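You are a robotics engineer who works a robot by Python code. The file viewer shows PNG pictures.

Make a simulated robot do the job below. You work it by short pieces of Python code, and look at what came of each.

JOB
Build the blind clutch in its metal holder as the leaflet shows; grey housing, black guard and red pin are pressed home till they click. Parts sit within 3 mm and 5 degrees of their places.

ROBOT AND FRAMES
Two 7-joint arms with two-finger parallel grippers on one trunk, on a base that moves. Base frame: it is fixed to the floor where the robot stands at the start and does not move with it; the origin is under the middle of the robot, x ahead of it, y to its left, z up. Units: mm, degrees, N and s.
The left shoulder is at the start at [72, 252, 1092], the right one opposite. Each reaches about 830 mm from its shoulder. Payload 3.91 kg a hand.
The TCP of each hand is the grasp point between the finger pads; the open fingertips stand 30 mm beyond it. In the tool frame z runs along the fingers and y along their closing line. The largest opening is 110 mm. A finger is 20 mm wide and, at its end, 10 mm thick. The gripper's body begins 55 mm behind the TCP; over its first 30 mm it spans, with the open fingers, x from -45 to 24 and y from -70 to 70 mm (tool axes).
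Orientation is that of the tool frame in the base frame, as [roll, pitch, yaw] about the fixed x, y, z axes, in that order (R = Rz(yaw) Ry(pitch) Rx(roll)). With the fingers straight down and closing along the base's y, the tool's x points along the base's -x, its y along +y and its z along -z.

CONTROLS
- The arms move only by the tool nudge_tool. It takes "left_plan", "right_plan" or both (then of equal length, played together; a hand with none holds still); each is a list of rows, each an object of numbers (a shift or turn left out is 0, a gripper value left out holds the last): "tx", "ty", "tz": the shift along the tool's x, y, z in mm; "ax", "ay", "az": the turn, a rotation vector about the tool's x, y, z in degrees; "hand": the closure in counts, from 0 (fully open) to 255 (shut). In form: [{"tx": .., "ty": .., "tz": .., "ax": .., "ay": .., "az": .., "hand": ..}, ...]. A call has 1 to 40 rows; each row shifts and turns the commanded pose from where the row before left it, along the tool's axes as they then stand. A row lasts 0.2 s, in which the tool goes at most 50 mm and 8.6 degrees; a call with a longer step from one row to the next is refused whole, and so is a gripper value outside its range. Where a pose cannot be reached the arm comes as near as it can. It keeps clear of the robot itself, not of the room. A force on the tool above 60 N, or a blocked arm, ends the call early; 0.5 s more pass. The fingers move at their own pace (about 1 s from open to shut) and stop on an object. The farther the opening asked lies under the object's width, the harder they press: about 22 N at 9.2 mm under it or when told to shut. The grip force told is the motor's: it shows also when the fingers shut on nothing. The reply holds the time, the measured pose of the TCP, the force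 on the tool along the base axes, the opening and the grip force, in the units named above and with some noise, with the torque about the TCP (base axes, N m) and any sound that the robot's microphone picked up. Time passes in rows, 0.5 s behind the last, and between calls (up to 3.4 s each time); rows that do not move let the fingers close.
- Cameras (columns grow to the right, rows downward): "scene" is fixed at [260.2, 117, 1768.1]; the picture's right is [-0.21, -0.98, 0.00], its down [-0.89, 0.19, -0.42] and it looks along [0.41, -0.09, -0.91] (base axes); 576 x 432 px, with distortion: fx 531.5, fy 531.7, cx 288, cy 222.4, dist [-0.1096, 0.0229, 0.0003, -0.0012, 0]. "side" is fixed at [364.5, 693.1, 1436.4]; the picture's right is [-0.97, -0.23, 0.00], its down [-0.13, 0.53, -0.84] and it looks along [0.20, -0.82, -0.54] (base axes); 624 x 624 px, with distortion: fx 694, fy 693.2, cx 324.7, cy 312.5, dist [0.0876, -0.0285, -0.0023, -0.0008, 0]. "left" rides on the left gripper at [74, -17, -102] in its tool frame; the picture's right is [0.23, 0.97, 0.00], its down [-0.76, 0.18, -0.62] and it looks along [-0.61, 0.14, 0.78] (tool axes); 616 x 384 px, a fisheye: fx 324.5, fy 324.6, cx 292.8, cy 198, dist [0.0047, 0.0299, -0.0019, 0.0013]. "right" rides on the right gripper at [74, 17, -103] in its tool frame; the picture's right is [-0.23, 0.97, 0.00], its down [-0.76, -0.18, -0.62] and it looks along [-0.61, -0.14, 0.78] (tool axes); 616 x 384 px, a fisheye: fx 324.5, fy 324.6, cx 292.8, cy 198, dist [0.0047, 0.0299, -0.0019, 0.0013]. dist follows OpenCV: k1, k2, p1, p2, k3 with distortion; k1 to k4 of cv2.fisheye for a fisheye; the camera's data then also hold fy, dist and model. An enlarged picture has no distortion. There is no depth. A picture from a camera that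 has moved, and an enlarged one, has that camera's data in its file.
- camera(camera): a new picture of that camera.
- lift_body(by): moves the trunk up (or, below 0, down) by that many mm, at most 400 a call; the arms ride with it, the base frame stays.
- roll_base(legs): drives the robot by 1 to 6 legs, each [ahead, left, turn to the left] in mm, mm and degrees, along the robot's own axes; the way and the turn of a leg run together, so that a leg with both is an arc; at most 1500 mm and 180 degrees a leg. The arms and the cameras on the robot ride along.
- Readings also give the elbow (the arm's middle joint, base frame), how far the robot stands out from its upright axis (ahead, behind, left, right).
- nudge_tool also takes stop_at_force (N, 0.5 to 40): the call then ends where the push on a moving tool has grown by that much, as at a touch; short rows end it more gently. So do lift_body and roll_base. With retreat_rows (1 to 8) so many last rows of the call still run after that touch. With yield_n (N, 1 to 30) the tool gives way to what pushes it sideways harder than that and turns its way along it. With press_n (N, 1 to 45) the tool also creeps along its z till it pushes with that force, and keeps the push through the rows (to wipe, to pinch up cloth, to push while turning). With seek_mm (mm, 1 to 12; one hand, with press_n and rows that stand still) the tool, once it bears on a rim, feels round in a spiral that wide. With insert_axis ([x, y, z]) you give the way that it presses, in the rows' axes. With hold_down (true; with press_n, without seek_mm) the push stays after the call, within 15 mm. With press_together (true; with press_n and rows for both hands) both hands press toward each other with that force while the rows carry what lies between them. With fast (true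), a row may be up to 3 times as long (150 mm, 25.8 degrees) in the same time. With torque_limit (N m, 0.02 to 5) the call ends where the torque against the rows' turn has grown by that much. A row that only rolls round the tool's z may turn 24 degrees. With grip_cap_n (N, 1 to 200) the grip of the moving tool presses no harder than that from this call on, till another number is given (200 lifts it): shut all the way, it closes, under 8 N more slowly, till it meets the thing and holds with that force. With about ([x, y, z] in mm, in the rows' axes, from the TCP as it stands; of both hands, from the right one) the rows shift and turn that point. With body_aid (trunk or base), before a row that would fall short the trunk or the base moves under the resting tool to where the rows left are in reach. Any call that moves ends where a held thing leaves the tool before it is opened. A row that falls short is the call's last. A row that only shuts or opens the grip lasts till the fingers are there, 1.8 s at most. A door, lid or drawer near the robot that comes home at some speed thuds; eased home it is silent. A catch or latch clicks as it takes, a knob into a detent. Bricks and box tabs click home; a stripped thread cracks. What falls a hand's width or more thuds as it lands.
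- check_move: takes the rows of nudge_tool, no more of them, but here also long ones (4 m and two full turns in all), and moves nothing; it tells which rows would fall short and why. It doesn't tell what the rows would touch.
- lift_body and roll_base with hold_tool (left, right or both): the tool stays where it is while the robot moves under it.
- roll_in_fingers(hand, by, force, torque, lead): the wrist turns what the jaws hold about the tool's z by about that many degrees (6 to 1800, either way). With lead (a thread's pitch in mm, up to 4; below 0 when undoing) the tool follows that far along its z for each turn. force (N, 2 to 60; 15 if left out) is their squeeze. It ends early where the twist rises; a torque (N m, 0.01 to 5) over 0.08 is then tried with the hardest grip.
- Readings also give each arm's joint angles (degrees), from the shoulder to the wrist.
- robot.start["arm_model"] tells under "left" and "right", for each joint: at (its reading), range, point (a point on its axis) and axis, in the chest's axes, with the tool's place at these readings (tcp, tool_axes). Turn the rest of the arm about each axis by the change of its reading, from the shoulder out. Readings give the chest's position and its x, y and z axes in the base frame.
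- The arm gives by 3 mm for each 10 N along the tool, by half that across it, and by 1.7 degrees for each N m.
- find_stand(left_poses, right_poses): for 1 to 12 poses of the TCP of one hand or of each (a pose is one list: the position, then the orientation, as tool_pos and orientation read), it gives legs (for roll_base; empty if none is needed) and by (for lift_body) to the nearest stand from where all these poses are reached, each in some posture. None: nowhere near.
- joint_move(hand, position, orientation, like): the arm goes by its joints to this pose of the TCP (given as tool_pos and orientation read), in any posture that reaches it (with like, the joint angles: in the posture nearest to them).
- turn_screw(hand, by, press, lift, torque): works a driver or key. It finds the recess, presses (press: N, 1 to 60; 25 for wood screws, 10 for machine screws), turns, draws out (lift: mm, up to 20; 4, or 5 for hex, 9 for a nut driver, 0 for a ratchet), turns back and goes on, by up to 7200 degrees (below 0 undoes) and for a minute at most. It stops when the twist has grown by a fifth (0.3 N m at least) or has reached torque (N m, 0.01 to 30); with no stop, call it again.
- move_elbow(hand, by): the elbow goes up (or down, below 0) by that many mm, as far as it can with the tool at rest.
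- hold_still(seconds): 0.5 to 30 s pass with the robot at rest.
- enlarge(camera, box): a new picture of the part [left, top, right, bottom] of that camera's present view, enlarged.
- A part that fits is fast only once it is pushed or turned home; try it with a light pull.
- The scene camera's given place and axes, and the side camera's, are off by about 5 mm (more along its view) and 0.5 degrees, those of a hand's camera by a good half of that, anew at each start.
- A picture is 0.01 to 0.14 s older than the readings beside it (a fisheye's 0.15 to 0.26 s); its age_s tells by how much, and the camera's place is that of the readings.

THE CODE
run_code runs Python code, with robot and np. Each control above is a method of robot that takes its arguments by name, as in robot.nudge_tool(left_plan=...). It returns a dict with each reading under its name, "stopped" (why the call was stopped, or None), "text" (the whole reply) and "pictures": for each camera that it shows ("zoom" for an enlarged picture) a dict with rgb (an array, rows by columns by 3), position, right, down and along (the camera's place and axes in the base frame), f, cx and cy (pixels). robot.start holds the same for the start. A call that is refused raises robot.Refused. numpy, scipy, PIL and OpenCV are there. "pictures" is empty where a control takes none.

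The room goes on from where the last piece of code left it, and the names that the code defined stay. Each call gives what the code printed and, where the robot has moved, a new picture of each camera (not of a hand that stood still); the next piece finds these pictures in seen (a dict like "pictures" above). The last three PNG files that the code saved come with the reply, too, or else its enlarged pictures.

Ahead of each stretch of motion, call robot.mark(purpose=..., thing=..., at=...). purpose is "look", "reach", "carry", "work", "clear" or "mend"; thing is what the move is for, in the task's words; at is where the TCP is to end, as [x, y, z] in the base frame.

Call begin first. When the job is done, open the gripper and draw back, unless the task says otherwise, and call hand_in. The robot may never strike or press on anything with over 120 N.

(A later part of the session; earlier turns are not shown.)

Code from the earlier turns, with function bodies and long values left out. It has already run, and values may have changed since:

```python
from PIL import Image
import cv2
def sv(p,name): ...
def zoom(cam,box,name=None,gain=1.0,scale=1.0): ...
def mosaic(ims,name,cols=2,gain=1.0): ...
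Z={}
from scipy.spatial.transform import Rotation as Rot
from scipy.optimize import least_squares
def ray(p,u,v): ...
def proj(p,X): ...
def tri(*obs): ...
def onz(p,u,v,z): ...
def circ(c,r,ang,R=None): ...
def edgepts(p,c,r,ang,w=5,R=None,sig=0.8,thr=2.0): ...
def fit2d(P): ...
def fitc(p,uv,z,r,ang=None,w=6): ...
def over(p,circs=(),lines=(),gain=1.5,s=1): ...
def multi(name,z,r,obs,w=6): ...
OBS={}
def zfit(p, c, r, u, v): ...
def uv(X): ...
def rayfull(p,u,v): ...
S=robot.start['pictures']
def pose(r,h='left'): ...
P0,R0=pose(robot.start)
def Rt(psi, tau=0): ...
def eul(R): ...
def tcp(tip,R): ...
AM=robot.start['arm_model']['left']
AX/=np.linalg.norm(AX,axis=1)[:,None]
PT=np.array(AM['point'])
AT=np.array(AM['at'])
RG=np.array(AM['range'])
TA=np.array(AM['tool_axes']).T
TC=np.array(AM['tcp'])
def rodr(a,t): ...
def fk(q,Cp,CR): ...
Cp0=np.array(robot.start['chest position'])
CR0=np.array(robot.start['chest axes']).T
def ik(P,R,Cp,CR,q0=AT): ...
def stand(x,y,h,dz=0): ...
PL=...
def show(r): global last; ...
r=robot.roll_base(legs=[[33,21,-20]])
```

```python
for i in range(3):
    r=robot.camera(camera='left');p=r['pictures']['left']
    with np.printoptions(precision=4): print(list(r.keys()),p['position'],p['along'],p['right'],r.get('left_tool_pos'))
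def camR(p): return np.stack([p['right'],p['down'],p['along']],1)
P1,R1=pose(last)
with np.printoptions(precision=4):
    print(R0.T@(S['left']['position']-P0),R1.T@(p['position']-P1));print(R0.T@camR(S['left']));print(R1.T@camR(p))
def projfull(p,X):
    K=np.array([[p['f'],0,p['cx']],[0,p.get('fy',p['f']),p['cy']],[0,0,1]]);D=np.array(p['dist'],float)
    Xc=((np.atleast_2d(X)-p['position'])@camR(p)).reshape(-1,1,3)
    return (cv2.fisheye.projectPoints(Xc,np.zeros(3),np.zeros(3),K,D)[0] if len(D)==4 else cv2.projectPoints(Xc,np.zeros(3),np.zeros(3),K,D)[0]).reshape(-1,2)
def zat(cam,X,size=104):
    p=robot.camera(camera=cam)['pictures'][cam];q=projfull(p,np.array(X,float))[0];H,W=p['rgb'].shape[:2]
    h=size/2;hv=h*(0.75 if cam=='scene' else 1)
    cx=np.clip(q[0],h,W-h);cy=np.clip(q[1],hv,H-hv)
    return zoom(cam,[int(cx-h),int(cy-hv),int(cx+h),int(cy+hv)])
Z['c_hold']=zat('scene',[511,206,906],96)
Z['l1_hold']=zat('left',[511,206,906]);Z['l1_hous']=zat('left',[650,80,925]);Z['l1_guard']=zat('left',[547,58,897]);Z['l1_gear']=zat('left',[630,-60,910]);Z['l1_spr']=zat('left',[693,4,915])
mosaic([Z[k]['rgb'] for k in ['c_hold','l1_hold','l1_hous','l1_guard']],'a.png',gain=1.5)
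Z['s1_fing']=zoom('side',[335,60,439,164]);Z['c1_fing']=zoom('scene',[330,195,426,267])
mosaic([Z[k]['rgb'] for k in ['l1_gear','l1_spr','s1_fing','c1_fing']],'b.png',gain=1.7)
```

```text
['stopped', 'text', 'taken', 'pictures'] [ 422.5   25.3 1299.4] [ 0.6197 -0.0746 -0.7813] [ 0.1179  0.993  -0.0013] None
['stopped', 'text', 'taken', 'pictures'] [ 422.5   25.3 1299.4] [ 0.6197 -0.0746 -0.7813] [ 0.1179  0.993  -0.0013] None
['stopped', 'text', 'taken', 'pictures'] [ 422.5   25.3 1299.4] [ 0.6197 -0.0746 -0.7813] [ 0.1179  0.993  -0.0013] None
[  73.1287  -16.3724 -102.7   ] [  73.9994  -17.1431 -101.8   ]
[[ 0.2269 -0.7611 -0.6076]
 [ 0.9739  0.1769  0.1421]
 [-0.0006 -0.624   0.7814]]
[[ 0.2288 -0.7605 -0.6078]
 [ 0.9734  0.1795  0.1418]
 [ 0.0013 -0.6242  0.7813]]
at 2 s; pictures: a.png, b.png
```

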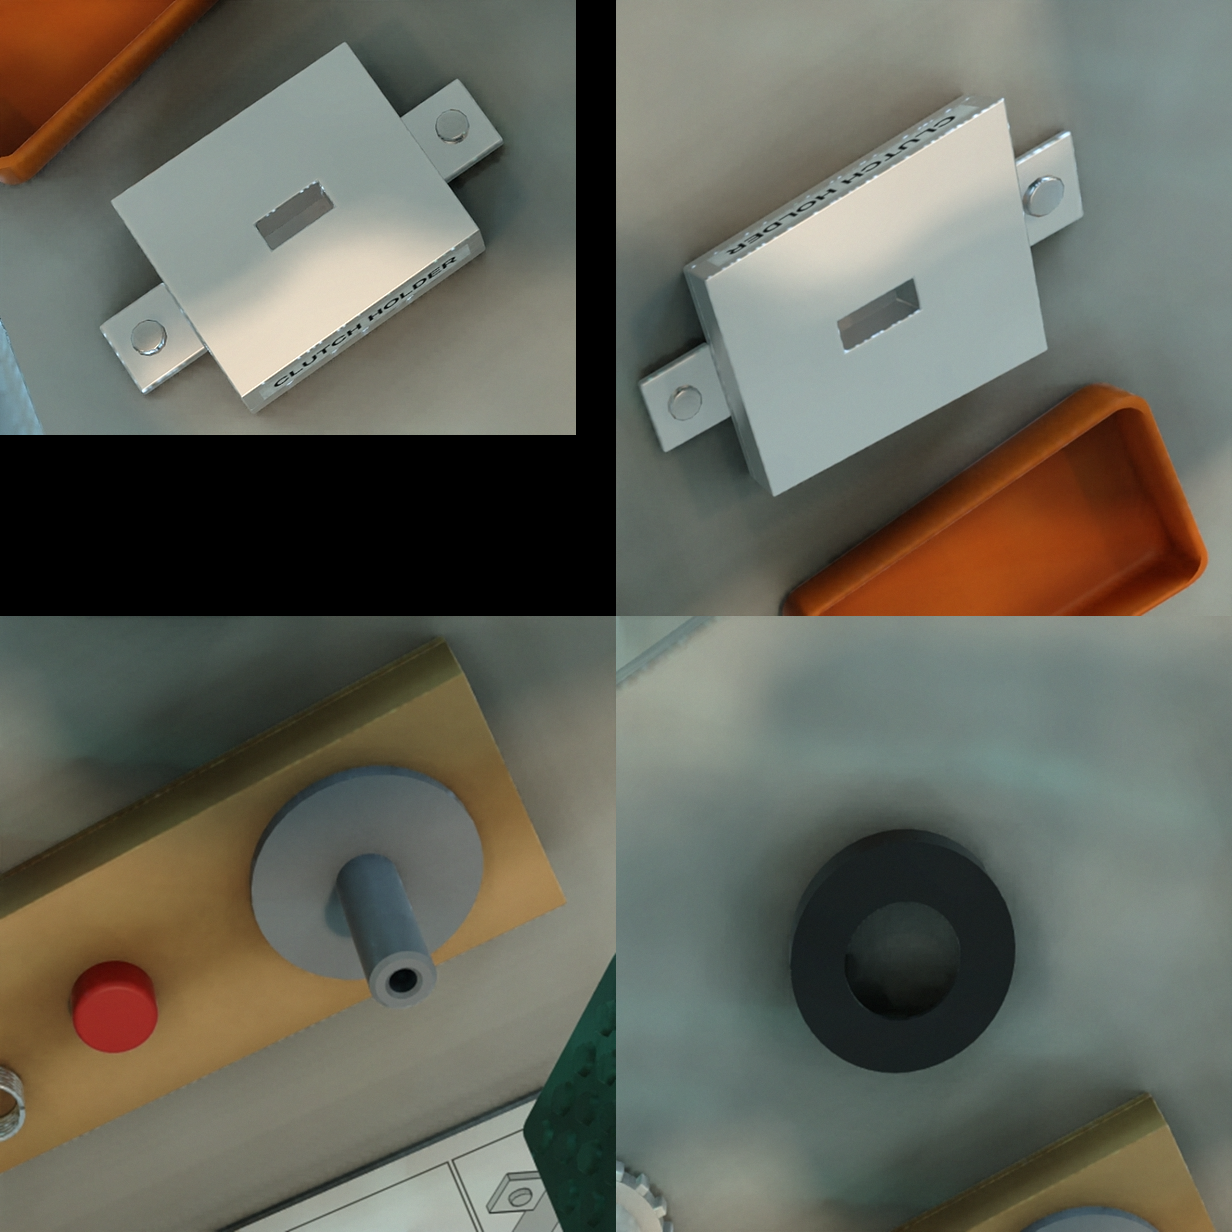

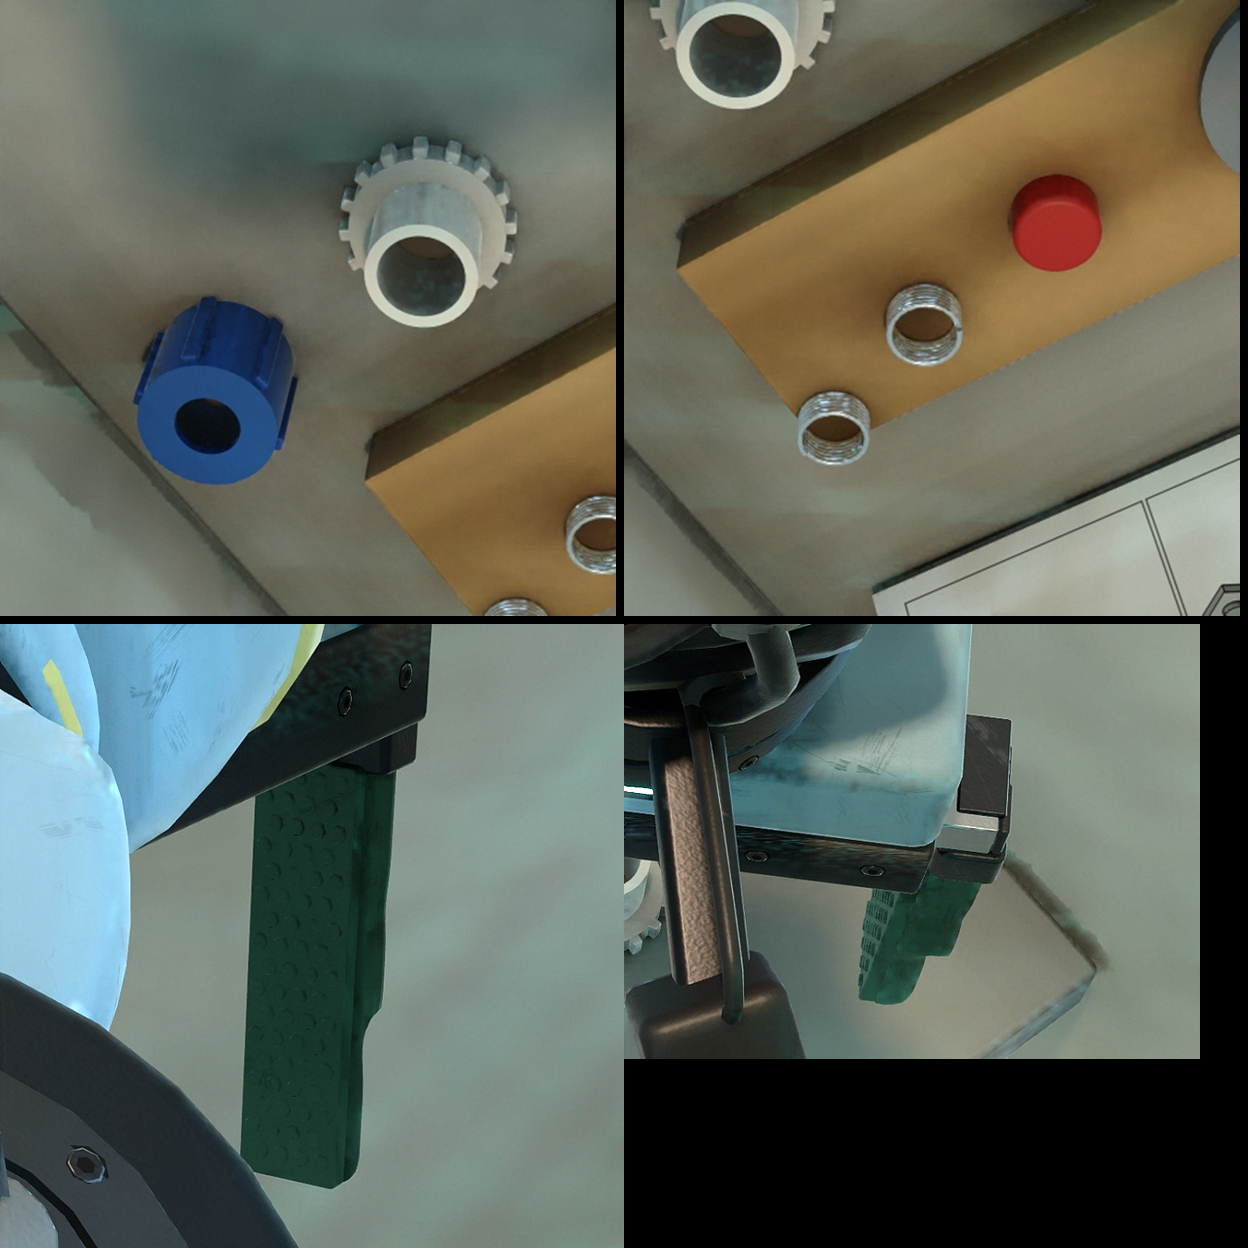

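```python
MS=[]  # samples of the camera's given mount
def addmount(r,p):
    P,R=pose(r);MS.append((R.T@(p['position']-P),R.T@camR(p)))
addmount(robot.start,S['left']);addmount(last,p)
def mount():
    t=np.mean([m[0] for m in MS]+[np.array([73.9,-17,-102.4])]*2,0);R=Rot.from_matrix([m[1] for m in MS]).mean().as_matrix();return t,R
MT,MR=mount()
def toolof(p):
    R=Rot.from_matrix(camR(p)@MR.T).as_matrix();return p['position']-R@MT,R
def camname(p):
    if np.allclose(p['position'],S['scene']['position']): return 'scene'
    if np.allclose(p['position'],S['side']['position']): return 'side'
    return 'left'
def addc(name,k,uv_,z,r,w=4,ang=None):
    c,rr,res,q=fitc(Z[k],uv_,z,r,w=w,ang=ang);print('  ',name,k,c,'r %.2f res %.2f'%(rr,res));OBS.setdefault(name,[]).append((Z[k],*q))
addc('post','l1_hous',(403,363),959.5,7.4);addc('disc','l1_hous',(370,262),914,27.7);addc('pin','l1_spr',(433,235),919.6,10.6)
addc('guard','l1_guard',(287,340),897.5,27.7);addc('gear','l1_gear',(421,275),916.7,13.4);addc('gearhole','l1_gear',(421,275),916.7,10.4)
addc('blue','l1_gear',(207,425),919.2,17.3);addc('bluehole','l1_gear',(207,425),919.2,8.1);addc('spr1','l1_spr',(300,334),919.7,9.4,3)
addc('spr2','l1_spr',(209,438),919.7,9.4,3);addc('spr2','c_spr',(294,124),919.7,9.4,3);addc('spr2','s_spr',(231,212),919.7,9.4,3)
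for n,a,b,c,d in [('FL',(523,389),(462,170),(243,399),(387,98)),('FR',(440,74),(101,244),(480,231),(90,279)),('BR',(78,123),(166,521),(346,42),(158,496)),('BL',(128,446),(491,463),(111,201),(431,349))]:
    OBS[n]=[(Z['s_hold'],*a),(Z['l_hold'],*b),(Z['c_hold'],*c),(Z['l1_hold'],*d)]
OBS['blkFR']=[(Z['s_gear'],111,234),(Z['c_spr'],433,261),(Z['l1_spr'],53,268)]
OBS['blkBL']=[(Z['s_hous'],123,568),(Z['l_hous'],555,377),(Z['l1_hous'],566,286)]
# fingertip pad corners: (picture, hand picture at that time, u, v, sign x, sign y, opening)
FO=[(Z['l_fa'],Z['l_fa'],446,168,1,-1,110),(Z['l_fa'],Z['l_fa'],448,329,-1,-1,110),(Z['l_fb'],Z['l_fb'],177,108,1,1,110),(Z['l_fb'],Z['l_fb'],103,244,-1,1,110),
    (Z['s1_fing'],Z['l1_spr'],334,564,1,-1,110),(Z['s1_fing'],Z['l1_spr'],240,546,-1,-1,110),(Z['c1_fing'],Z['l1_spr'],235,376,1,-1,110)]
CAL={c:np.zeros(6) for c in ('scene','side','left')}
def cor(p,cal=None):
    d=(cal or CAL)[camname(p)];R=camR(p);R2=R@Rot.from_rotvec(np.radians(d[3:])).as_matrix()
    q=dict(p);q['position']=p['position']+R@d[:3];q['right'],q['down'],q['along']=R2.T;return q
def bundle(verbose=True):
    global CAL,PTS,FG
    names=list(OBS);X0=np.array([tri(*[(cor(p),u,v) for p,u,v in OBS[n]])[0] for n in names])
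    def un(x): return {c:x[6*i:6*i+6] for i,c in enumerate(('scene','side','left'))},x[18:21],x[21:].reshape(-1,3)
    def f(x):
        cal,g,X=un(x);res=[];cache={}
        def e(p,u,v,Xw,s):
            if id(p) not in cache: cache[id(p)]=cor(p,cal)
            q=cache[id(p)];return (proj(q,Xw)[0]-(u,v))*((Xw-q['position'])@q['along'])/q['f']/s
        for n,Xw in zip(names,X):
            for p,u,v in OBS[n]: res+=list(e(p,u,v,Xw,0.15))
        for p,ph,u,v,sx,sy,w in FO:
            P,R=toolof(ph);res+=list(e(p,u,v,P+R@np.array([sx*g[0],sy*(w/2+g[1]),g[2]]),0.2))
        for c in cal: res+=list(cal[c]/(np.array([4,4,7,.4,.4,.4])*(0.6 if c=='left' else 1)))
        res+=[(g[0]-9.8)/.5,g[1]/1.5,(g[2]-30)/1.]
        return np.array(res)
    o=least_squares(f,np.r_[CAL['scene'],CAL['side'],CAL['left'],9.8,0,30,X0.ravel()],loss='soft_l1',f_scale=2)
    CAL,FG,X=un(o.x);PTS=dict(zip(names,X));sd=np.sqrt(np.diag(np.linalg.inv(o.jac.T@o.jac)))
    print('rms',np.sqrt(np.mean(o.fun[:-21]**2)),'max',abs(o.fun[:-21]).max());print(CAL,FG,'sd left',sd[12:21])
    if verbose:
        for i,n in enumerate(names): print(n,X[i],sd[21+3*i:24+3*i])
bundle()
```

```text
post l1_hous [641.2   99.18 959.5 ] r 7.43 res 0.05
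   disc l1_hous [641.29  99.31 914.  ] r 27.74 res 0.05
   pin l1_spr [669.58  36.17 919.6 ] r 10.60 res 0.09
   guard l1_guard [548.37  55.85 897.5 ] r 27.72 res 0.02
   gear l1_gear [615.47 -32.91 916.7 ] r 13.37 res 0.03
   gearhole l1_gear [615.45 -32.9  916.7 ] r 10.39 res 0.05
   blue l1_gear [648.46 -92.09 919.2 ] r 17.27 res 0.05
   bluehole l1_gear [648.47 -92.08 919.2 ] r 8.10 res 0.05
   spr1 l1_spr [695.3    1.47 919.7 ] r 9.44 res 0.06
   spr2 l1_spr [725.86 -25.24 919.7 ] r 8.81 res 0.06
   spr2 c_spr [720.28 -23.14 919.7 ] r 9.00 res 0.16
   spr2 s_spr [724.88 -24.75 919.7 ] r 9.19 res 0.16
rms 0.7957051270333523 max 3.6224803983824994
{'scene': array([  0.99,  -6.19, -12.15,  -0.19,   0.03,  -0.19]), 'side': array([-5.74,  2.18, -0.72, -0.02,  0.21, -0.48]), 'left': array([ 1.08,  1.32,  1.65,  0.38, -0.25,  0.09])} [ 9.82  1.48 30.26] sd left [0.27 0.67 0.9  0.13 0.08 0.04 0.09 0.23 0.95]
post [644.24  99.44 952.98] [0.78 0.42 1.08]
posthole [644.31  99.41 953.19] [0.8  0.42 1.08]
disc [643.86  99.5  907.16] [0.88 0.46 1.09]
pin [672.88  35.52 911.78] [0.88 0.46 1.1 ]
guard [549.55  56.07 891.22] [0.75 0.37 1.1 ]
guardhole [549.48  56.17 891.36] [0.75 0.37 1.1 ]
gear [617.49 -34.31 909.51] [0.79 0.38 1.12]
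gearhole [617.45 -34.32 909.52] [0.79 0.38 1.12]
blue [650.97 -94.66 911.39] [0.85 0.43 1.19]
bluehole [650.94 -94.62 911.45] [0.85 0.43 1.19]
spr1 [698.97   0.1  911.67] [0.92 0.48 1.12]
spr2 [728.72 -26.93 912.71] [0.98 0.5  1.16]
FL [464.71 227.38 900.92] [0.75 0.47 1.19]
FR [497.57 154.85 900.96] [0.73 0.38 1.13]
BR [561.08 183.56 900.26] [0.84 0.46 1.12]
BL [528.14 256.2  900.9 ] [0.86 0.52 1.17]
blkFR [677.72 -60.29 901.87] [0.91 0.45 1.17]
blkBL [658.77 150.34 901.9 ] [0.95 0.51 1.12]
at 2 s; pictures: none, as the robot has not moved
```

```python
from scipy.spatial.transform import Slerp
from scipy.ndimage import gaussian_filter1d
def cnt(w): return float(np.clip(round(255*(1-w/110.)),0,255))
def now():
    return toolof(robot.camera(camera='left')['pictures']['left'])
def tipnow():
    P,R=now();return P+30*R[:,2],R
def plan(way,Rend=None,w=None,v=32,wv=6.5,blend=12,rot=(0,1),wspan=(0,0),nmin=2,start=None,tail=0):
    """rows for a rounded path of the fingertips' middle through way; turn spread over the share rot of the path"""
    T,R=start if start is not None else tipnow()
    Rend=R if Rend is None else Rend
    W=np.array([T]+[np.array(x,float) for x in way]);s=np.r_[0,np.cumsum(np.linalg.norm(np.diff(W,axis=0),axis=1)+1e-6)];L=s[-1]
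    N=400;ss=np.linspace(0,L,N);C=np.stack([np.interp(ss,s,W[:,k]) for k in range(3)],1)
    if len(way)>1 and blend>0:
        E=np.r_[2*C[0]-C[:0:-1],C,2*C[-1]-C[-2::-1]];C=gaussian_filter1d(E,min(blend/L*N,N/4.5),axis=0)[N-1:2*N-1]
    rv=Rot.from_matrix(Rend@R.T).as_rotvec();ang=np.degrees(np.linalg.norm(rv))
    for n in range(nmin,41-tail):
        t=np.linspace(0,1,n+1);tt=np.linspace(0,1,201);vel=np.clip(np.minimum(tt,1-tt)/0.25,0,1);vel=vel*vel*(3-2*vel)+0.05;cs=np.r_[0,np.cumsum((vel[1:]+vel[:-1])/2)];f=np.interp(t,tt,cs/cs[-1])
        g=np.clip((f-rot[0])/(rot[1]-rot[0]),0,1)
        Ts=np.stack([np.interp(f,np.linspace(0,1,N),C[:,k]) for k in range(3)],1);Rs=[Rot.from_rotvec(rv*x).as_matrix()@R for x in g]
        Ps=np.array([a-30*b[:,2] for a,b in zip(Ts,Rs)])
        if np.linalg.norm(np.diff(Ps,axis=0),axis=1).max()<=v and np.diff(g).max()*ang<=wv: break
    rows=[]
    for i in range(n):
        d=Rs[i].T@(Ps[i+1]-Ps[i]);a=np.degrees(Rot.from_matrix(Rs[i].T@Rs[i+1]).as_rotvec())
        row=dict(tx=d[0],ty=d[1],tz=d[2],ax=a[0],ay=a[1],az=a[2]);row={k:round(float(x),4) for k,x in row.items()}
        if w is not None and f[i+1]>=wspan[0]: row['hand']=cnt(w)
        rows.append(row)
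    return rows+[{'tx':0.0}]*tail
def run(rows,**kw):
    r=robot.nudge_tool(left_plan=rows,**kw);show(r)
    if 'left' in r['pictures']:
        addmount(r,r['pictures']['left']);P,R=toolof(r['pictures']['left']);print('   tip(cam)',P+30*R[:,2],eul(R))
    return r
def go(way,Rend=None,w=None,check=True,opts={},**kw):
    rows=plan(way,Rend,w,**kw)
    if check:
        t=robot.check_move(left_plan=rows)['text'];print('check:',len(rows),'rows;',t)
        if 'short' in t and 'no row' not in t.lower() and 'none' not in t.lower(): raise RuntimeError('falls short')
    return run(rows,**opts)
rows=plan([[643,100,1000]],Rt(-20),w=36,v=40);print(len(rows),robot.check_move(left_plan=rows))
```

```text
8 {'stopped': None, 'text': 'every row is in reach', 'every row is in reach': '', 'pictures': {}}
at 2 s; pictures: scene, side
```

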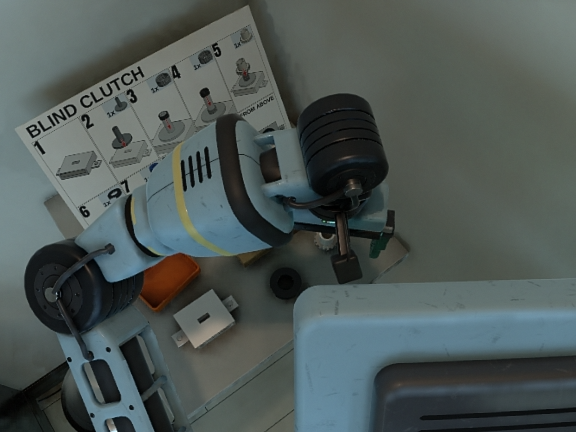

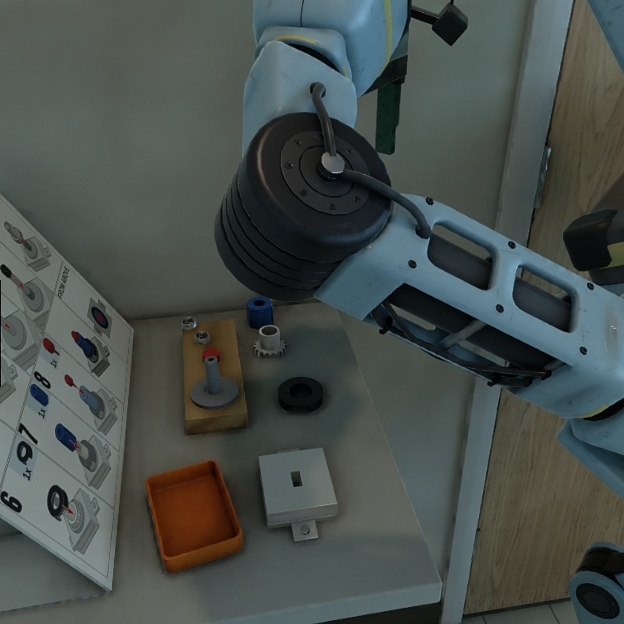

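```python
def go(way,Rend=None,w=None,check=True,opts={},**kw):
    rows=plan(way,Rend,w,**kw)
    if check:
        t=robot.check_move(left_plan=rows)['text'];print('check:',len(rows),'rows;',t)
        if 'every row is in reach' not in t: raise RuntimeError('falls short')
    return run(rows,**opts)
def mark(purpose,thing,tip,R=None):
    R=Rt(0) if R is None else R
    robot.mark(purpose=purpose,thing=thing,at=[round(float(x),1) for x in tcp(tip,R)])
mark("reach","grey housing",[643,100,985])
r=go([[643,100,985]],Rt(-20),w=36,v=36)
```

```text
check: 10 rows; every row is in reach
stopped: None | t 4.2 | tcp [642.3, 99.4, 1013.9] [-180.0, 0.0, 160.0] | tip [642.3  99.4 983.9] | F [-1.1, -0.4, 0.5] [0.03, 0.01, 0.01] | w 36.1 0.0 | q [136.1, 48.6, -93.6, 93.1, -79.1, 97.7, -135.0]
  >> left joints allow a turn about the tool's z of: [30.0, -310.0]
at 4 s; pictures: scene, left, side
```

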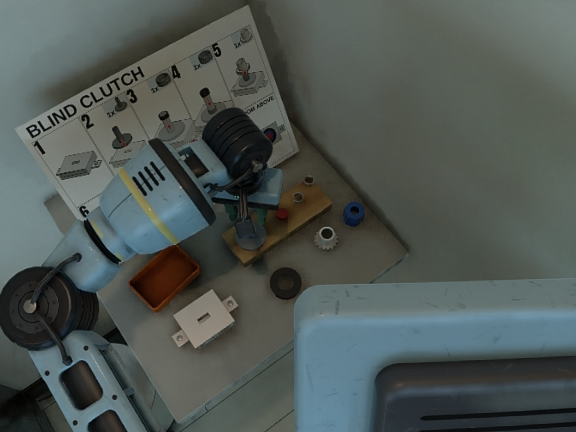

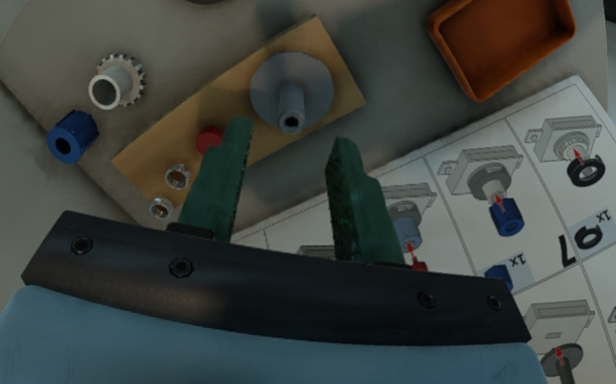

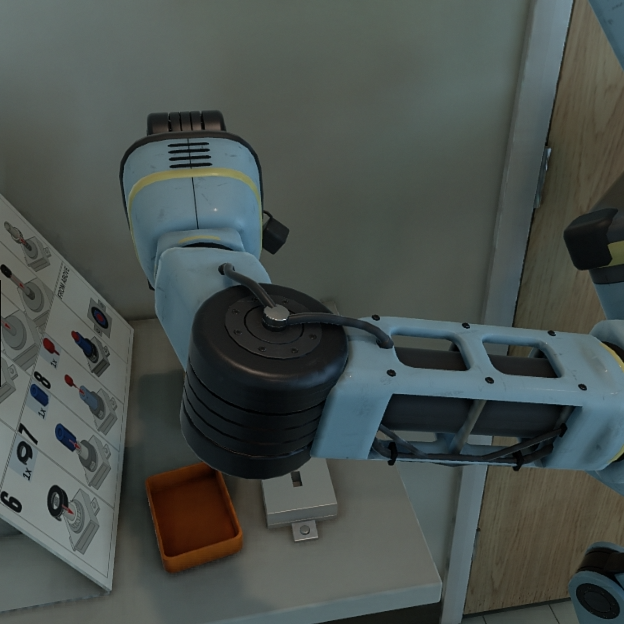

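```python
def run(rows,**kw):
    r=robot.nudge_tool(left_plan=rows,**kw);show(r)
    p=robot.camera(camera='left')['pictures']['left']
    addmount(r,p);P,R=toolof(p);print('   tip(cam)',P+30*R[:,2],eul(R))
    return r
addmount(last,seen['left']);print([m[0] for m in MS]);print(tipnow())
Z['l2_hous']=zoom('left',[238,40,346,148]);Z['l2_f']=zoom('left',[232,100,352,220]);Z['l2_gear']=zoom('left',[65,35,169,139]);Z['l2_blue']=zoom('left',[25,85,129,189]);Z['l2_spr']=zoom('left',[125,120,229,224]);Z['c2_f']=zoom('scene',[205,185,301,257])
mosaic([Z[k]['rgb'] for k in ['l2_hous','l2_f','l2_gear','l2_blue']],'a.png',gain=1.7)
mosaic([Z[k]['rgb'] for k in ['l2_spr','c2_f']],'b.png',gain=1.7)
```

```text
[array([  73.13,  -16.37, -102.7 ]), array([  74.  ,  -17.14, -101.8 ]), array([  74.06,  -16.1 , -104.3 ])]
(array([641.88, 100.2 , 985.67]), array([[-0.94,  0.34, -0.  ],
       [ 0.34,  0.94,  0.  ],
       [ 0.  , -0.  , -1.  ]]))
at 4 s; pictures: a.png, b.png
```

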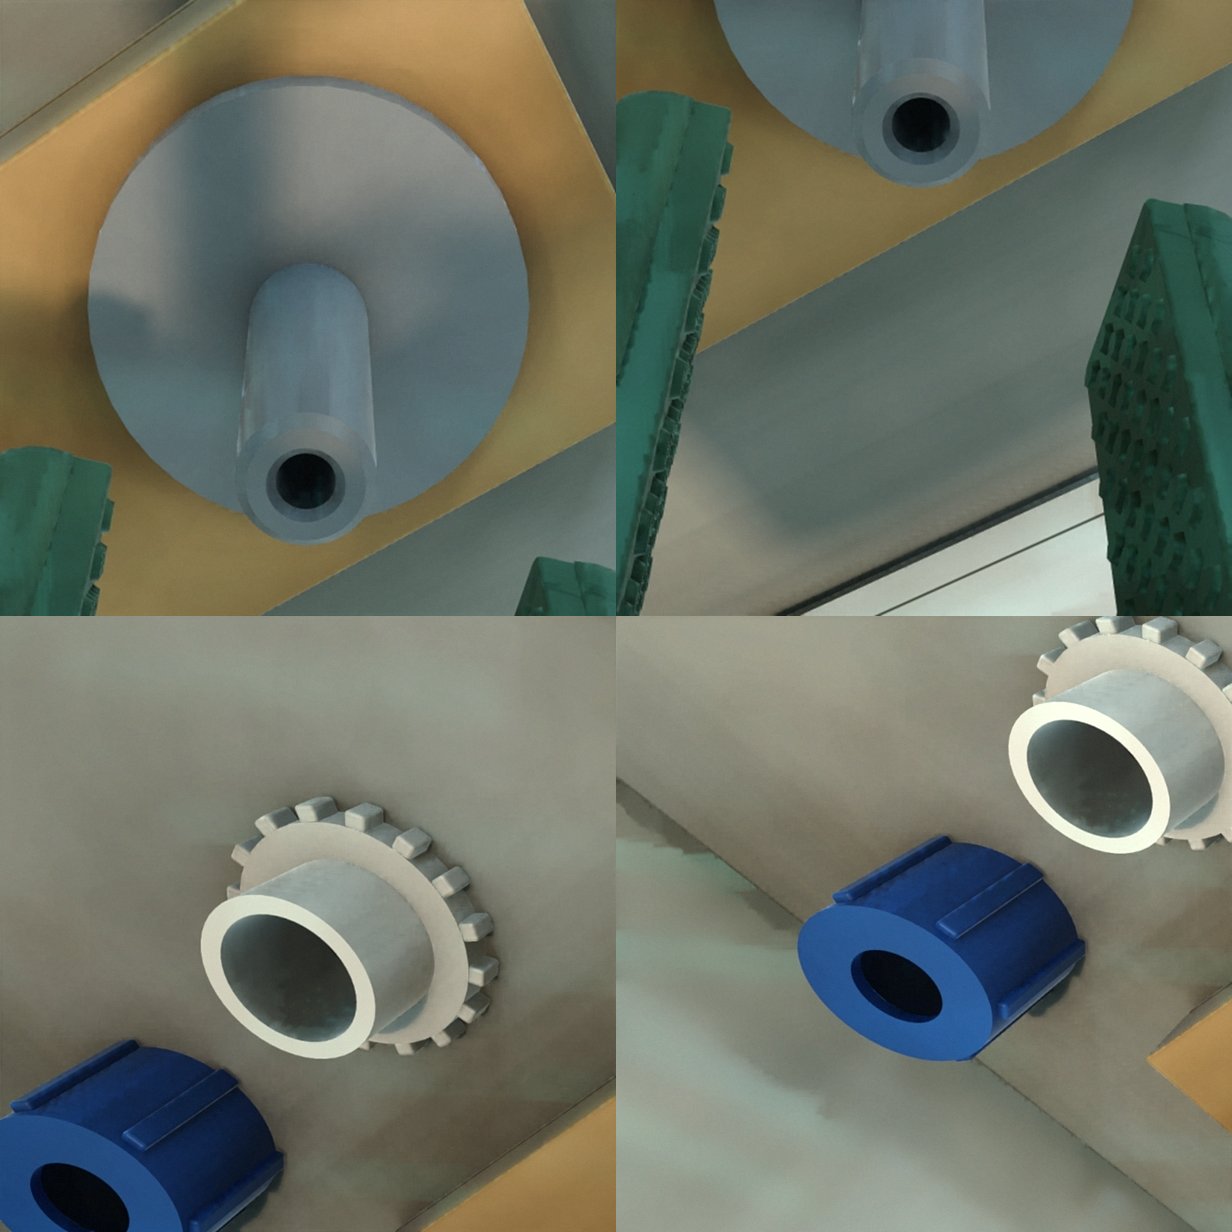

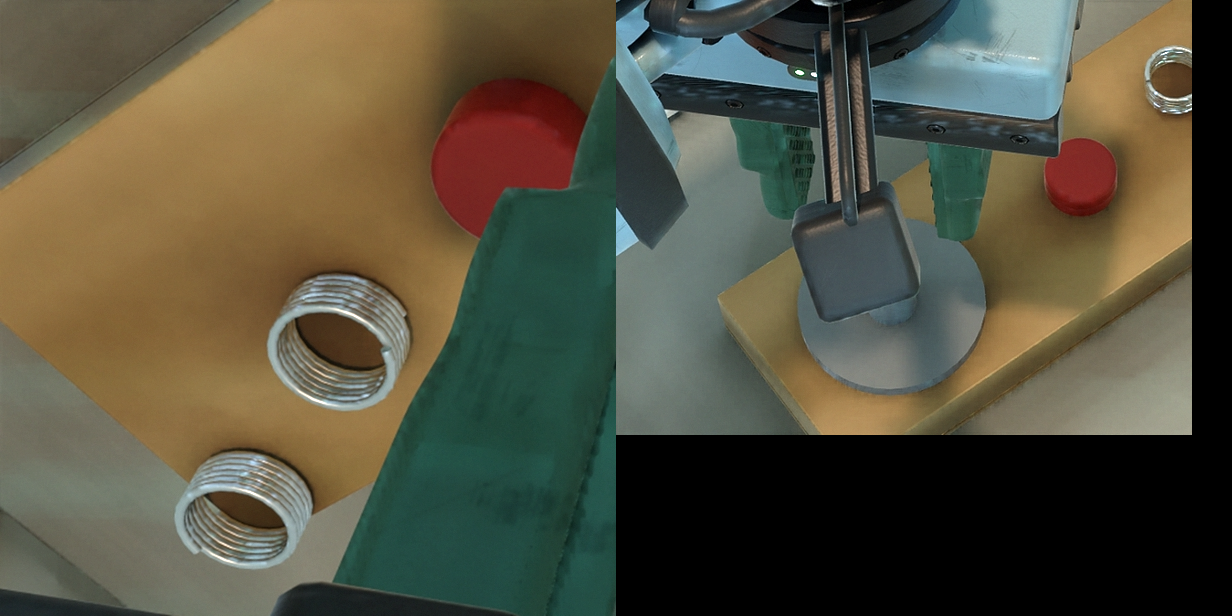

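```python
def addc(name,k,uv_,z,r,w=4,ang=None):
    c,rr,res,q=fitc(cor(Z[k]),uv_,z,r,w=w,ang=ang);print('  ',name,k,c,'r %.2f res %.2f'%(rr,res));OBS.setdefault(name,[]).append((Z[k],*q))
addc('posthole','l2_hous',(306,480),953.2,3.1,5);addc('disc','l2_hous',(308,305),907.2,27.9,8)
addc('gear','l2_gear',(288,361),909.5,13.45,8);addc('gearhole','l2_gear',(288,361),909.5,10.45,8)
addc('blue','l2_blue',(280,368),911.4,17.4,8);addc('bluehole','l2_blue',(280,369),911.4,8.15,6)
FO+=[(Z['l2_f'],Z['l2_f'],116,108,1,-1,36.2),(Z['l2_f'],Z['l2_f'],532,198,1,1,36.2),(Z['l2_f'],Z['l2_f'],468,386,-1,1,36.2)]
OBS.pop('spr2');OBS.pop('spr1')
bundle()
for n,k,u_,v_ in [('s1','l2_spr',333,357),('s1','l1_spr',300,334),('s1','c_hous',530,43),('s1','s_hous',221,59),('s2','l2_spr',237,525),('s2','l1_spr',209,438),('s2','c_spr',294,123),('s2','s_spr',231,212)]: print(n,k,onz(cor(Z[k]),u_,v_,PTS['pin'][2]))
```

```text
posthole l2_hous [644.37  99.78 953.2 ] r 3.22 res 0.02
   disc l2_hous [642.13 100.12 907.2 ] r 28.15 res 0.04
   gear l2_gear [616.71 -35.96 909.5 ] r 13.74 res 0.03
   gearhole l2_gear [616.71 -35.96 909.5 ] r 10.70 res 0.04
   blue l2_blue [650.72 -96.95 911.4 ] r 17.76 res 0.07
   bluehole l2_blue [650.73 -96.98 911.4 ] r 8.34 res 0.02
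rms 1.2829381303727734 max 9.342180298193217
{'scene': array([ -0.  ,  -7.54, -11.37,  -0.29,   0.09,  -0.14]), 'side': array([-10.75,   9.85,  -2.15,   0.5 ,   0.56,  -0.53]), 'left': array([ 1.15,  1.18,  2.5 ,  0.4 , -0.27,  0.1 ])} [ 9.89  1.01 29.97] sd left [0.13 0.6  0.81 0.02 0.04 0.02 0.1  0.13 0.94]
post [644.39  99.41 952.34] [0.3  0.21 1.05]
posthole [644.43  99.53 952.68] [0.29 0.2  1.05]
disc [643.61  99.57 906.98] [0.31 0.22 1.06]
pin [672.38  35.59 912.1 ] [0.3  0.25 1.07]
guard [549.35  56.2  891.47] [0.24 0.23 1.06]
guardhole [549.17  56.39 891.71] [0.24 0.23 1.06]
gear [616.54 -34.   911.04] [0.21 0.24 1.05]
gearhole [616.51 -34.01 911.05] [0.21 0.24 1.05]
blue [649.65 -93.92 913.52] [0.21 0.29 1.04]
bluehole [649.63 -93.88 913.58] [0.21 0.29 1.04]
FL [465.17 227.74 899.39] [0.27 0.24 1.09]
FR [497.89 154.93 899.96] [0.25 0.19 1.07]
BR [561.46 183.63 899.17] [0.3  0.22 1.08]
BL [528.73 256.54 899.31] [0.31 0.26 1.1 ]
blkFR [676.45 -59.83 903.58] [0.26 0.28 1.06]
blkBL [658.9  150.25 901.24] [0.35 0.24 1.08]
s1 l2_spr [698.77   0.03 912.1 ]
s1 l1_spr [697.98   0.15 912.1 ]
s1 c_hous [698.41  -0.09 912.1 ]
s1 s_hous [698.45  -0.74 912.1 ]
s2 l2_spr [729.39 -27.7  912.1 ]
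s2 l1_spr [728.48 -27.37 912.1 ]
s2 c_spr [728.53 -27.56 912.1 ]
s2 s_spr [729.06 -29.21 912.1 ]
at 4 s; pictures: none, as the robot has not moved
```

```python
def vid(p): return tuple(np.round(p['position'],0))
VE={}
def cor(p,cal=None,ve=None):
    n=camname(p);d=(cal or CAL)[n];R=camR(p)
    if ve is not None and n=='left' and vid(p) in ve: d=d+ve[vid(p)]
    R2=R@Rot.from_rotvec(np.radians(d[3:])).as_matrix()
    q=dict(p);q['position']=p['position']+R@d[:3];q['right'],q['down'],q['along']=R2.T;return q
RAD=dict(posthole=3.1,disc=27.8,guard=27.8,guardhole=14.3,gear=13.45,gearhole=10.45,blue=17.4,bluehole=8.15)
GRP=dict(posthole='h',disc='h',guard='g',guardhole='g',gear='w',gearhole='w',blue='b',bluehole='b')
ZG=dict(posthole='ph',disc='d',guard='g',guardhole='g',gear='w',gearhole='w',blue='b',bluehole='b')
EO=[]
for n in RAD:
    for p,u_,v_ in OBS[n]:
        q=cor(p);z=PTS[n][2];c,rr,res,_=fitc(q,(u_,v_),z,RAD[n],w=5)
        az=np.degrees(np.arctan2(*(c-q['position'])[[1,0]]))
        ang=np.arange(0,360,8.)
        if n=='disc': ang=az+np.r_[np.arange(-100,-25,4.),np.arange(28,101,4.)]
        if n=='guard': ang=az+np.arange(-95,96,5.)
        if n=='guardhole': ang=az+np.arange(90,271,5.)
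        E=edgepts(q,c,rr,ang,4);EO.append((n,p,E))
PN=['FL','FR','BR','BL','blkFR','blkBL']
def bundle2():
    global CAL,VE,FG,XY,ZZ,RR
    views=sorted({vid(p) for n,p,E in EO if camname(p)=='left'}|{vid(o[0]) for n in PN for o in OBS[n] if camname(o[0])=='left'})
    gs=sorted(set(GRP.values()))+PN;zs=sorted(set(ZG.values()))+['hold','blk'];rs=list(RAD)
    inv=lambda D,g:[k for k in D if D[k]==g][0]
    x0=np.r_[CAL['scene'],CAL['side'],CAL['left'],9.8,1,30,np.zeros(6*len(views)),np.ravel([PTS[g if g in PN else inv(GRP,g)][:2] for g in gs]),[PTS[{'hold':'FL','blk':'blkFR'}.get(g) or inv(ZG,g)][2] for g in zs],[RAD[k] for k in rs]]
    def un(x):
        cal={c:x[6*i:6*i+6] for i,c in enumerate(('scene','side','left'))};g=x[18:21];i=21
        ve={v:x[i+6*k:i+6*k+6] for k,v in enumerate(views)};i+=6*len(views)
        xy={v:x[i+2*k:i+2*k+2] for k,v in enumerate(gs)};i+=2*len(gs)
        zz=dict(zip(zs,x[i:]));i+=len(zs);return cal,g,ve,xy,zz,dict(zip(rs,x[i:]))
    def f(x,rep=False):
        cal,g,ve,xy,zz,rr=un(x);res=[];cache={}
        def C(p):
            if id(p) not in cache: cache[id(p)]=cor(p,cal,ve)
            return cache[id(p)]
        def e(q,u,v,Xw,s): return (proj(q,Xw)[0]-(u,v))*((Xw-q['position'])@q['along'])/q['f']/s
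        for n,p,E in EO:
            q=C(p);d=np.outer((E[:,0]-q['cx'])/q['f'],q['right'])+np.outer((E[:,1]-q['cy'])/q['f'],q['down'])+q['along']
            P=q['position']+d*((zz[ZG[n]]-q['position'][2])/d[:,2])[:,None]
            e_=np.linalg.norm(P[:,:2]-xy[GRP[n]],axis=1)-rr[n];res.append(e_/0.25)
            if rep: print(n,camname(p),vid(p),'mean %.2f rms %.2f'%(e_.mean(),np.sqrt((e_**2).mean())))
        for n in PN:
            for p,u,v in OBS[n]: res.append(e(C(p),u,v,np.r_[xy[n],zz['blk' if 'blk' in n else 'hold']],0.3))
        for p,ph,u,v,sx,sy,w in FO:
            P,R=toolof(ph);res.append(e(cor(p,cal),u,v,P+R@np.array([sx*g[0],sy*(w/2+g[1]),g[2]]),0.15 if camname(p)=='left' else 0.8))
            if rep: print('finger',camname(p),res[-1])
        for c in cal: res.append(cal[c]/(np.array([4,4,7,.4,.4,.4])*(0.6 if c=='left' else 1)))
        for v in ve: res.append(ve[v]/np.array([.7,.7,.7,.1,.1,.1]))
        res.append([(g[0]-9.8)/.5,g[1]/1.5,(g[2]-30)/1.])
        return np.concatenate(res)
    o=least_squares(f,x0,loss='soft_l1',f_scale=1.5,max_nfev=25)
    CAL,FG,VE,XY,ZZ,RR=un(o.x);f(o.x,True);print(CAL,FG,VE,XY,{k:round(v,2) for k,v in ZZ.items()},{k:round(v,2) for k,v in RR.items()},sep='\n')
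bundle2()
```

```text
posthole side (np.float64(364.0), np.float64(693.0), np.float64(1436.0)) mean -0.05 rms 0.11
posthole left (np.float64(360.0), np.float64(144.0), np.float64(1300.0)) mean -0.00 rms 0.06
posthole scene (np.float64(260.0), np.float64(117.0), np.float64(1768.0)) mean 0.02 rms 0.07
posthole left (np.float64(567.0), np.float64(110.0), np.float64(1118.0)) mean 0.03 rms 0.04
disc side (np.float64(364.0), np.float64(693.0), np.float64(1436.0)) mean -0.01 rms 0.06
disc left (np.float64(360.0), np.float64(144.0), np.float64(1300.0)) mean -0.01 rms 0.07
disc scene (np.float64(260.0), np.float64(117.0), np.float64(1768.0)) mean 0.01 rms 0.08
disc left (np.float64(422.0), np.float64(25.0), np.float64(1299.0)) mean 0.01 rms 0.06
disc left (np.float64(567.0), np.float64(110.0), np.float64(1118.0)) mean -0.06 rms 0.06
guard side (np.float64(364.0), np.float64(693.0), np.float64(1436.0)) mean 0.02 rms 0.06
guard left (np.float64(360.0), np.float64(144.0), np.float64(1300.0)) mean 0.07 rms 0.09
guard scene (np.float64(260.0), np.float64(117.0), np.float64(1768.0)) mean -0.04 rms 0.29
guard left (np.float64(422.0), np.float64(25.0), np.float64(1299.0)) mean -0.06 rms 0.09
guardhole side (np.float64(364.0), np.float64(693.0), np.float64(1436.0)) mean 0.01 rms 0.08
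guardhole left (np.float64(360.0), np.float64(144.0), np.float64(1300.0)) mean 0.01 rms 0.19
guardhole scene (np.float64(260.0), np.float64(117.0), np.float64(1768.0)) mean -0.07 rms 0.24
gear side (np.float64(364.0), np.float64(693.0), np.float64(1436.0)) mean 0.02 rms 0.07
gear scene (np.float64(260.0), np.float64(117.0), np.float64(1768.0)) mean -0.01 rms 0.08
gear left (np.float64(422.0), np.float64(25.0), np.float64(1299.0)) mean 0.01 rms 0.12
gear left (np.float64(567.0), np.float64(110.0), np.float64(1118.0)) mean -0.01 rms 0.04
gearhole side (np.float64(364.0), np.float64(693.0), np.float64(1436.0)) mean -0.01 rms 0.06
gearhole scene (np.float64(260.0), np.float64(117.0), np.float64(1768.0)) mean -0.01 rms 0.07
gearhole left (np.float64(422.0), np.float64(25.0), np.float64(1299.0)) mean 0.01 rms 0.05
gearhole left (np.float64(567.0), np.float64(110.0), np.float64(1118.0)) mean 0.00 rms 0.04
blue side (np.float64(364.0), np.float64(693.0), np.float64(1436.0)) mean 0.01 rms 0.17
blue scene (np.float64(260.0), np.float64(117.0), np.float64(1768.0)) mean 0.04 rms 0.22
blue left (np.float64(422.0), np.float64(25.0), np.float64(1299.0)) mean 0.01 rms 0.15
blue left (np.float64(567.0), np.float64(110.0), np.float64(1118.0)) mean 0.01 rms 0.14
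bluehole side (np.float64(364.0), np.float64(693.0), np.float64(1436.0)) mean 0.01 rms 0.08
bluehole scene (np.float64(260.0), np.float64(117.0), np.float64(1768.0)) mean -0.01 rms 0.11
bluehole left (np.float64(422.0), np.float64(25.0), np.float64(1299.0)) mean -0.01 rms 0.05
bluehole left (np.float64(567.0), np.float64(110.0), np.float64(1118.0)) mean 0.01 rms 0.05
finger left [-0.32  0.07]
finger left [0.03 0.29]
finger left [-0.06 -0.15]
finger left [-0.48  2.15]
finger side [-0.15  0.39]
finger side [-0.27 -0.36]
finger scene [ 1.6  -0.23]
finger left [0.37 0.25]
finger left [-0.16 -0.22]
finger left [ 0.91 -7.87]
{'scene': array([ 0.57, -1.31, -3.85,  0.17,  0.01, -0.33]), 'side': array([-1.14, -0.2 ,  6.91, -0.04, -0.16, -0.22]), 'left': array([ 0.91,  0.05,  3.17, -0.03, -0.18, -0.02])}
[ 9.81  0.78 29.92]
{(np.float64(360.0), np.float64(144.0), np.float64(1300.0)): array([-1.11, -0.15, -0.16,  0.03, -0.03, -0.12]), (np.float64(422.0), np.float64(25.0), np.float64(1299.0)): array([ 0.51, -0.06, -0.25,  0.03,  0.04,  0.1 ]), (np.float64(567.0), np.float64(110.0), np.float64(1118.0)): array([-0.21,  0.22,  0.29, -0.07, -0.07,  0.  ])}
{'b': array([650.83, -92.21]), 'g': array([550.39,  56.37]), 'h': array([643.32,  99.52]), 'w': array([617.57, -32.69]), 'FL': array([466.08, 225.29]), 'FR': array([498.78, 153.79]), 'BR': array([561.3 , 182.28]), 'BL': array([528.71, 253.91]), 'blkFR': array([677.19, -58.21]), 'blkBL': array([658.07, 149.78])}
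{'b': np.float64(915.82), 'd': np.float64(911.75), 'g': np.float64(895.42), 'ph': np.float64(957.46), 'w': np.float64(913.83), 'hold': np.float64(904.7), 'blk': np.float64(906.65)}
{'posthole': np.float64(3.09), 'disc': np.float64(27.76), 'guard': np.float64(27.72), 'guardhole': np.float64(14.24), 'gear': np.float64(13.4), 'gearhole': np.float64(10.41), 'blue': np.float64(17.35), 'bluehole': np.float64(8.13)}
at 4 s; pictures: none, as the robot has not moved
```

```python
def local(X,p):
    """a mapped point as it lies for the hand view p (takes out that view's pose error)"""
    a=cor(p,None,VE);b=cor(p);return b['position']+camR(b)@(camR(a).T@(np.array(X)-a['position']))
H=local(np.r_[XY['h'],ZZ['d']],Z['l2_hous']);print(H)
T=H+[0,0,2.5]
mark("reach","grey housing",T)
r=go([T+[0,0,48],T],Rt(-20),v=18)
Z['l3_hous']=zoom('left',[200,80,380,260],'a.png',gain=1.7)
```

```text
[642.78 100.03 911.74]
check: 6 rows; every row is in reach
stopped: None | t 5.7 | tcp [643.5, 99.8, 944.8] [-180.0, 0.0, 160.0] | tip [643.5  99.8 914.8] | F [1.0, 0.6, 0.1] [0.0, 0.02, 0.02] | w 36.1 0.0 | q [129.0, 50.0, -95.3, 95.9, -84.3, 90.8, -134.2]
  >> left joints allow a turn about the tool's z of: [30.0, -310.0]
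   tip(cam) [643.64 100.28 913.86] [179.99  -0.01 160.  ]
at 6 s; pictures: scene, left, side, a.png
```

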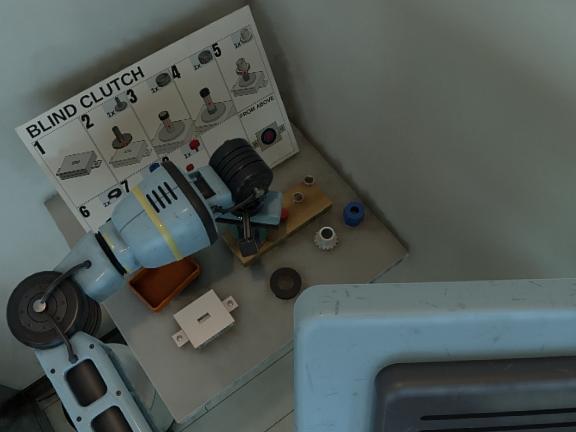

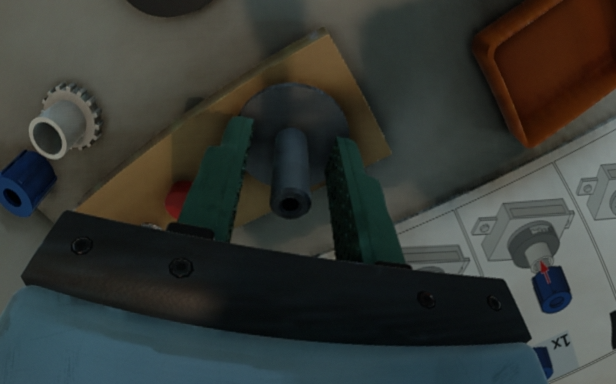

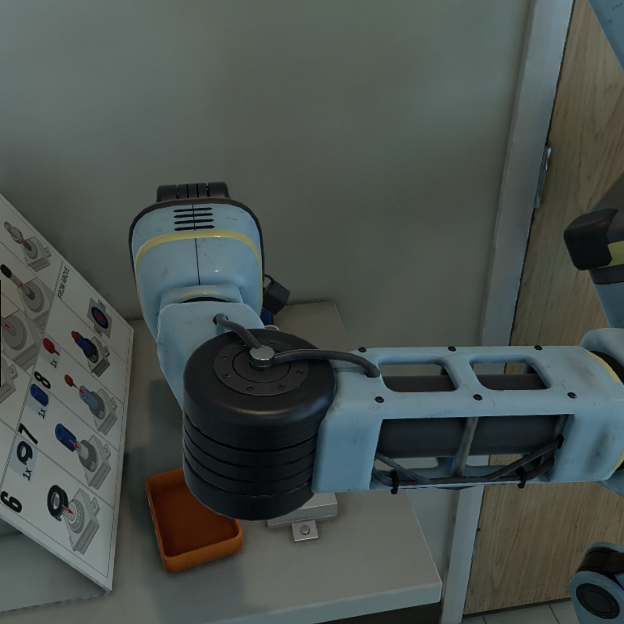

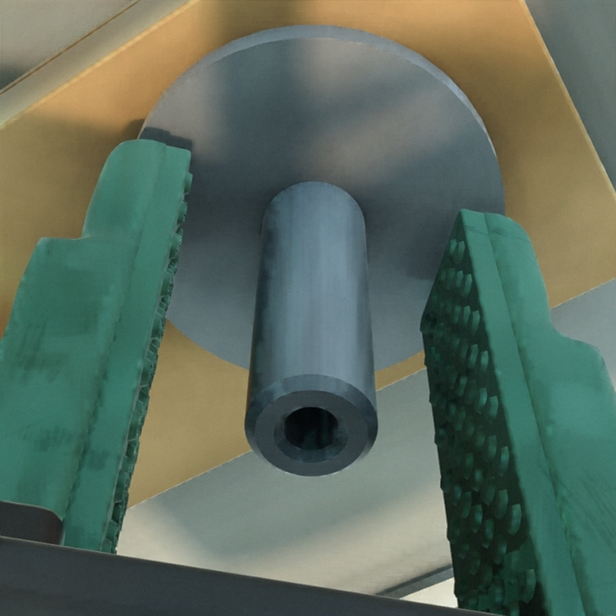

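```python
def tiltR(a,b): return Rot.from_rotvec(np.radians([a,b,0])).as_matrix()
def fitmodel(items,X0,free=(0,1,2),t0=(0,0),ws=(10,5,3),prior=None):
    """items: (picture, dz along the part's axis, radius, angles); fits the part's origin and tilt"""
    x=np.r_[np.array(X0,float),t0];free=list(free);xs=x.copy()
    for w in ws:
        R=tiltR(*x[3:]);Es=[edgepts(p,x[:3]+R[:,2]*dz,r,a,w,R=R,thr=1.0) for p,dz,r,a in items]
        def f(y,sep=False):
            xx=x.copy();xx[free]=y;n=tiltR(*xx[3:])[:,2];res=[]
            for (q,dz,r,a),E in zip(items,Es):
                if len(E)==0: continue
                c=xx[:3]+n*dz;d=np.outer((E[:,0]-q['cx'])/q['f'],q['right'])+np.outer((E[:,1]-q['cy'])/q['f'],q['down'])+q['along']
                P=q['position']+d*(((c-q['position'])@n)/(d@n))[:,None];res.append(np.linalg.norm(P-c,axis=1)-r)
            return res if sep else np.concatenate(res)
        o=least_squares(f,x[free],loss='cauchy',f_scale=0.08);x[free]=o.x
    return x,[(len(e),round(float(np.median(e)),2),round(float(np.median(abs(e))),2)) for e in f(o.x,True)]
def intool(X,p):
    P,R=toolof(p);return R.T@(np.array(X)-P)
A360=np.arange(0,360,6.)
p=Z['l3_hous'];q=cor(p)
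it=[(q,0,27.76,160+np.r_[np.arange(-60,61,4.),np.arange(135,160,4.),np.arange(205,222,4.)]),(q,45.7,3.09,A360)]
x,res=fitmodel(it,H,ws=(6,4,3));print(x,res,intool(x[:3],p))
Image.fromarray(over(q,[(x[:3],27.76),(x[:3]+[0,0,45.7],3.09),(x[:3]+[0,0,45.7],7.45),(x[:3]+[0,0,47],6.2),(x[:3],7.45),(x[:3]-[0,0,5],27.76)],s=2)).save('a.png')
```

```text
[643.98 100.3  909.32   0.     0.  ] [(40, 0.01, 0.05), (57, 0.02, 0.04)] [-0.31  0.13 34.54]
at 6 s; pictures: a.png
```

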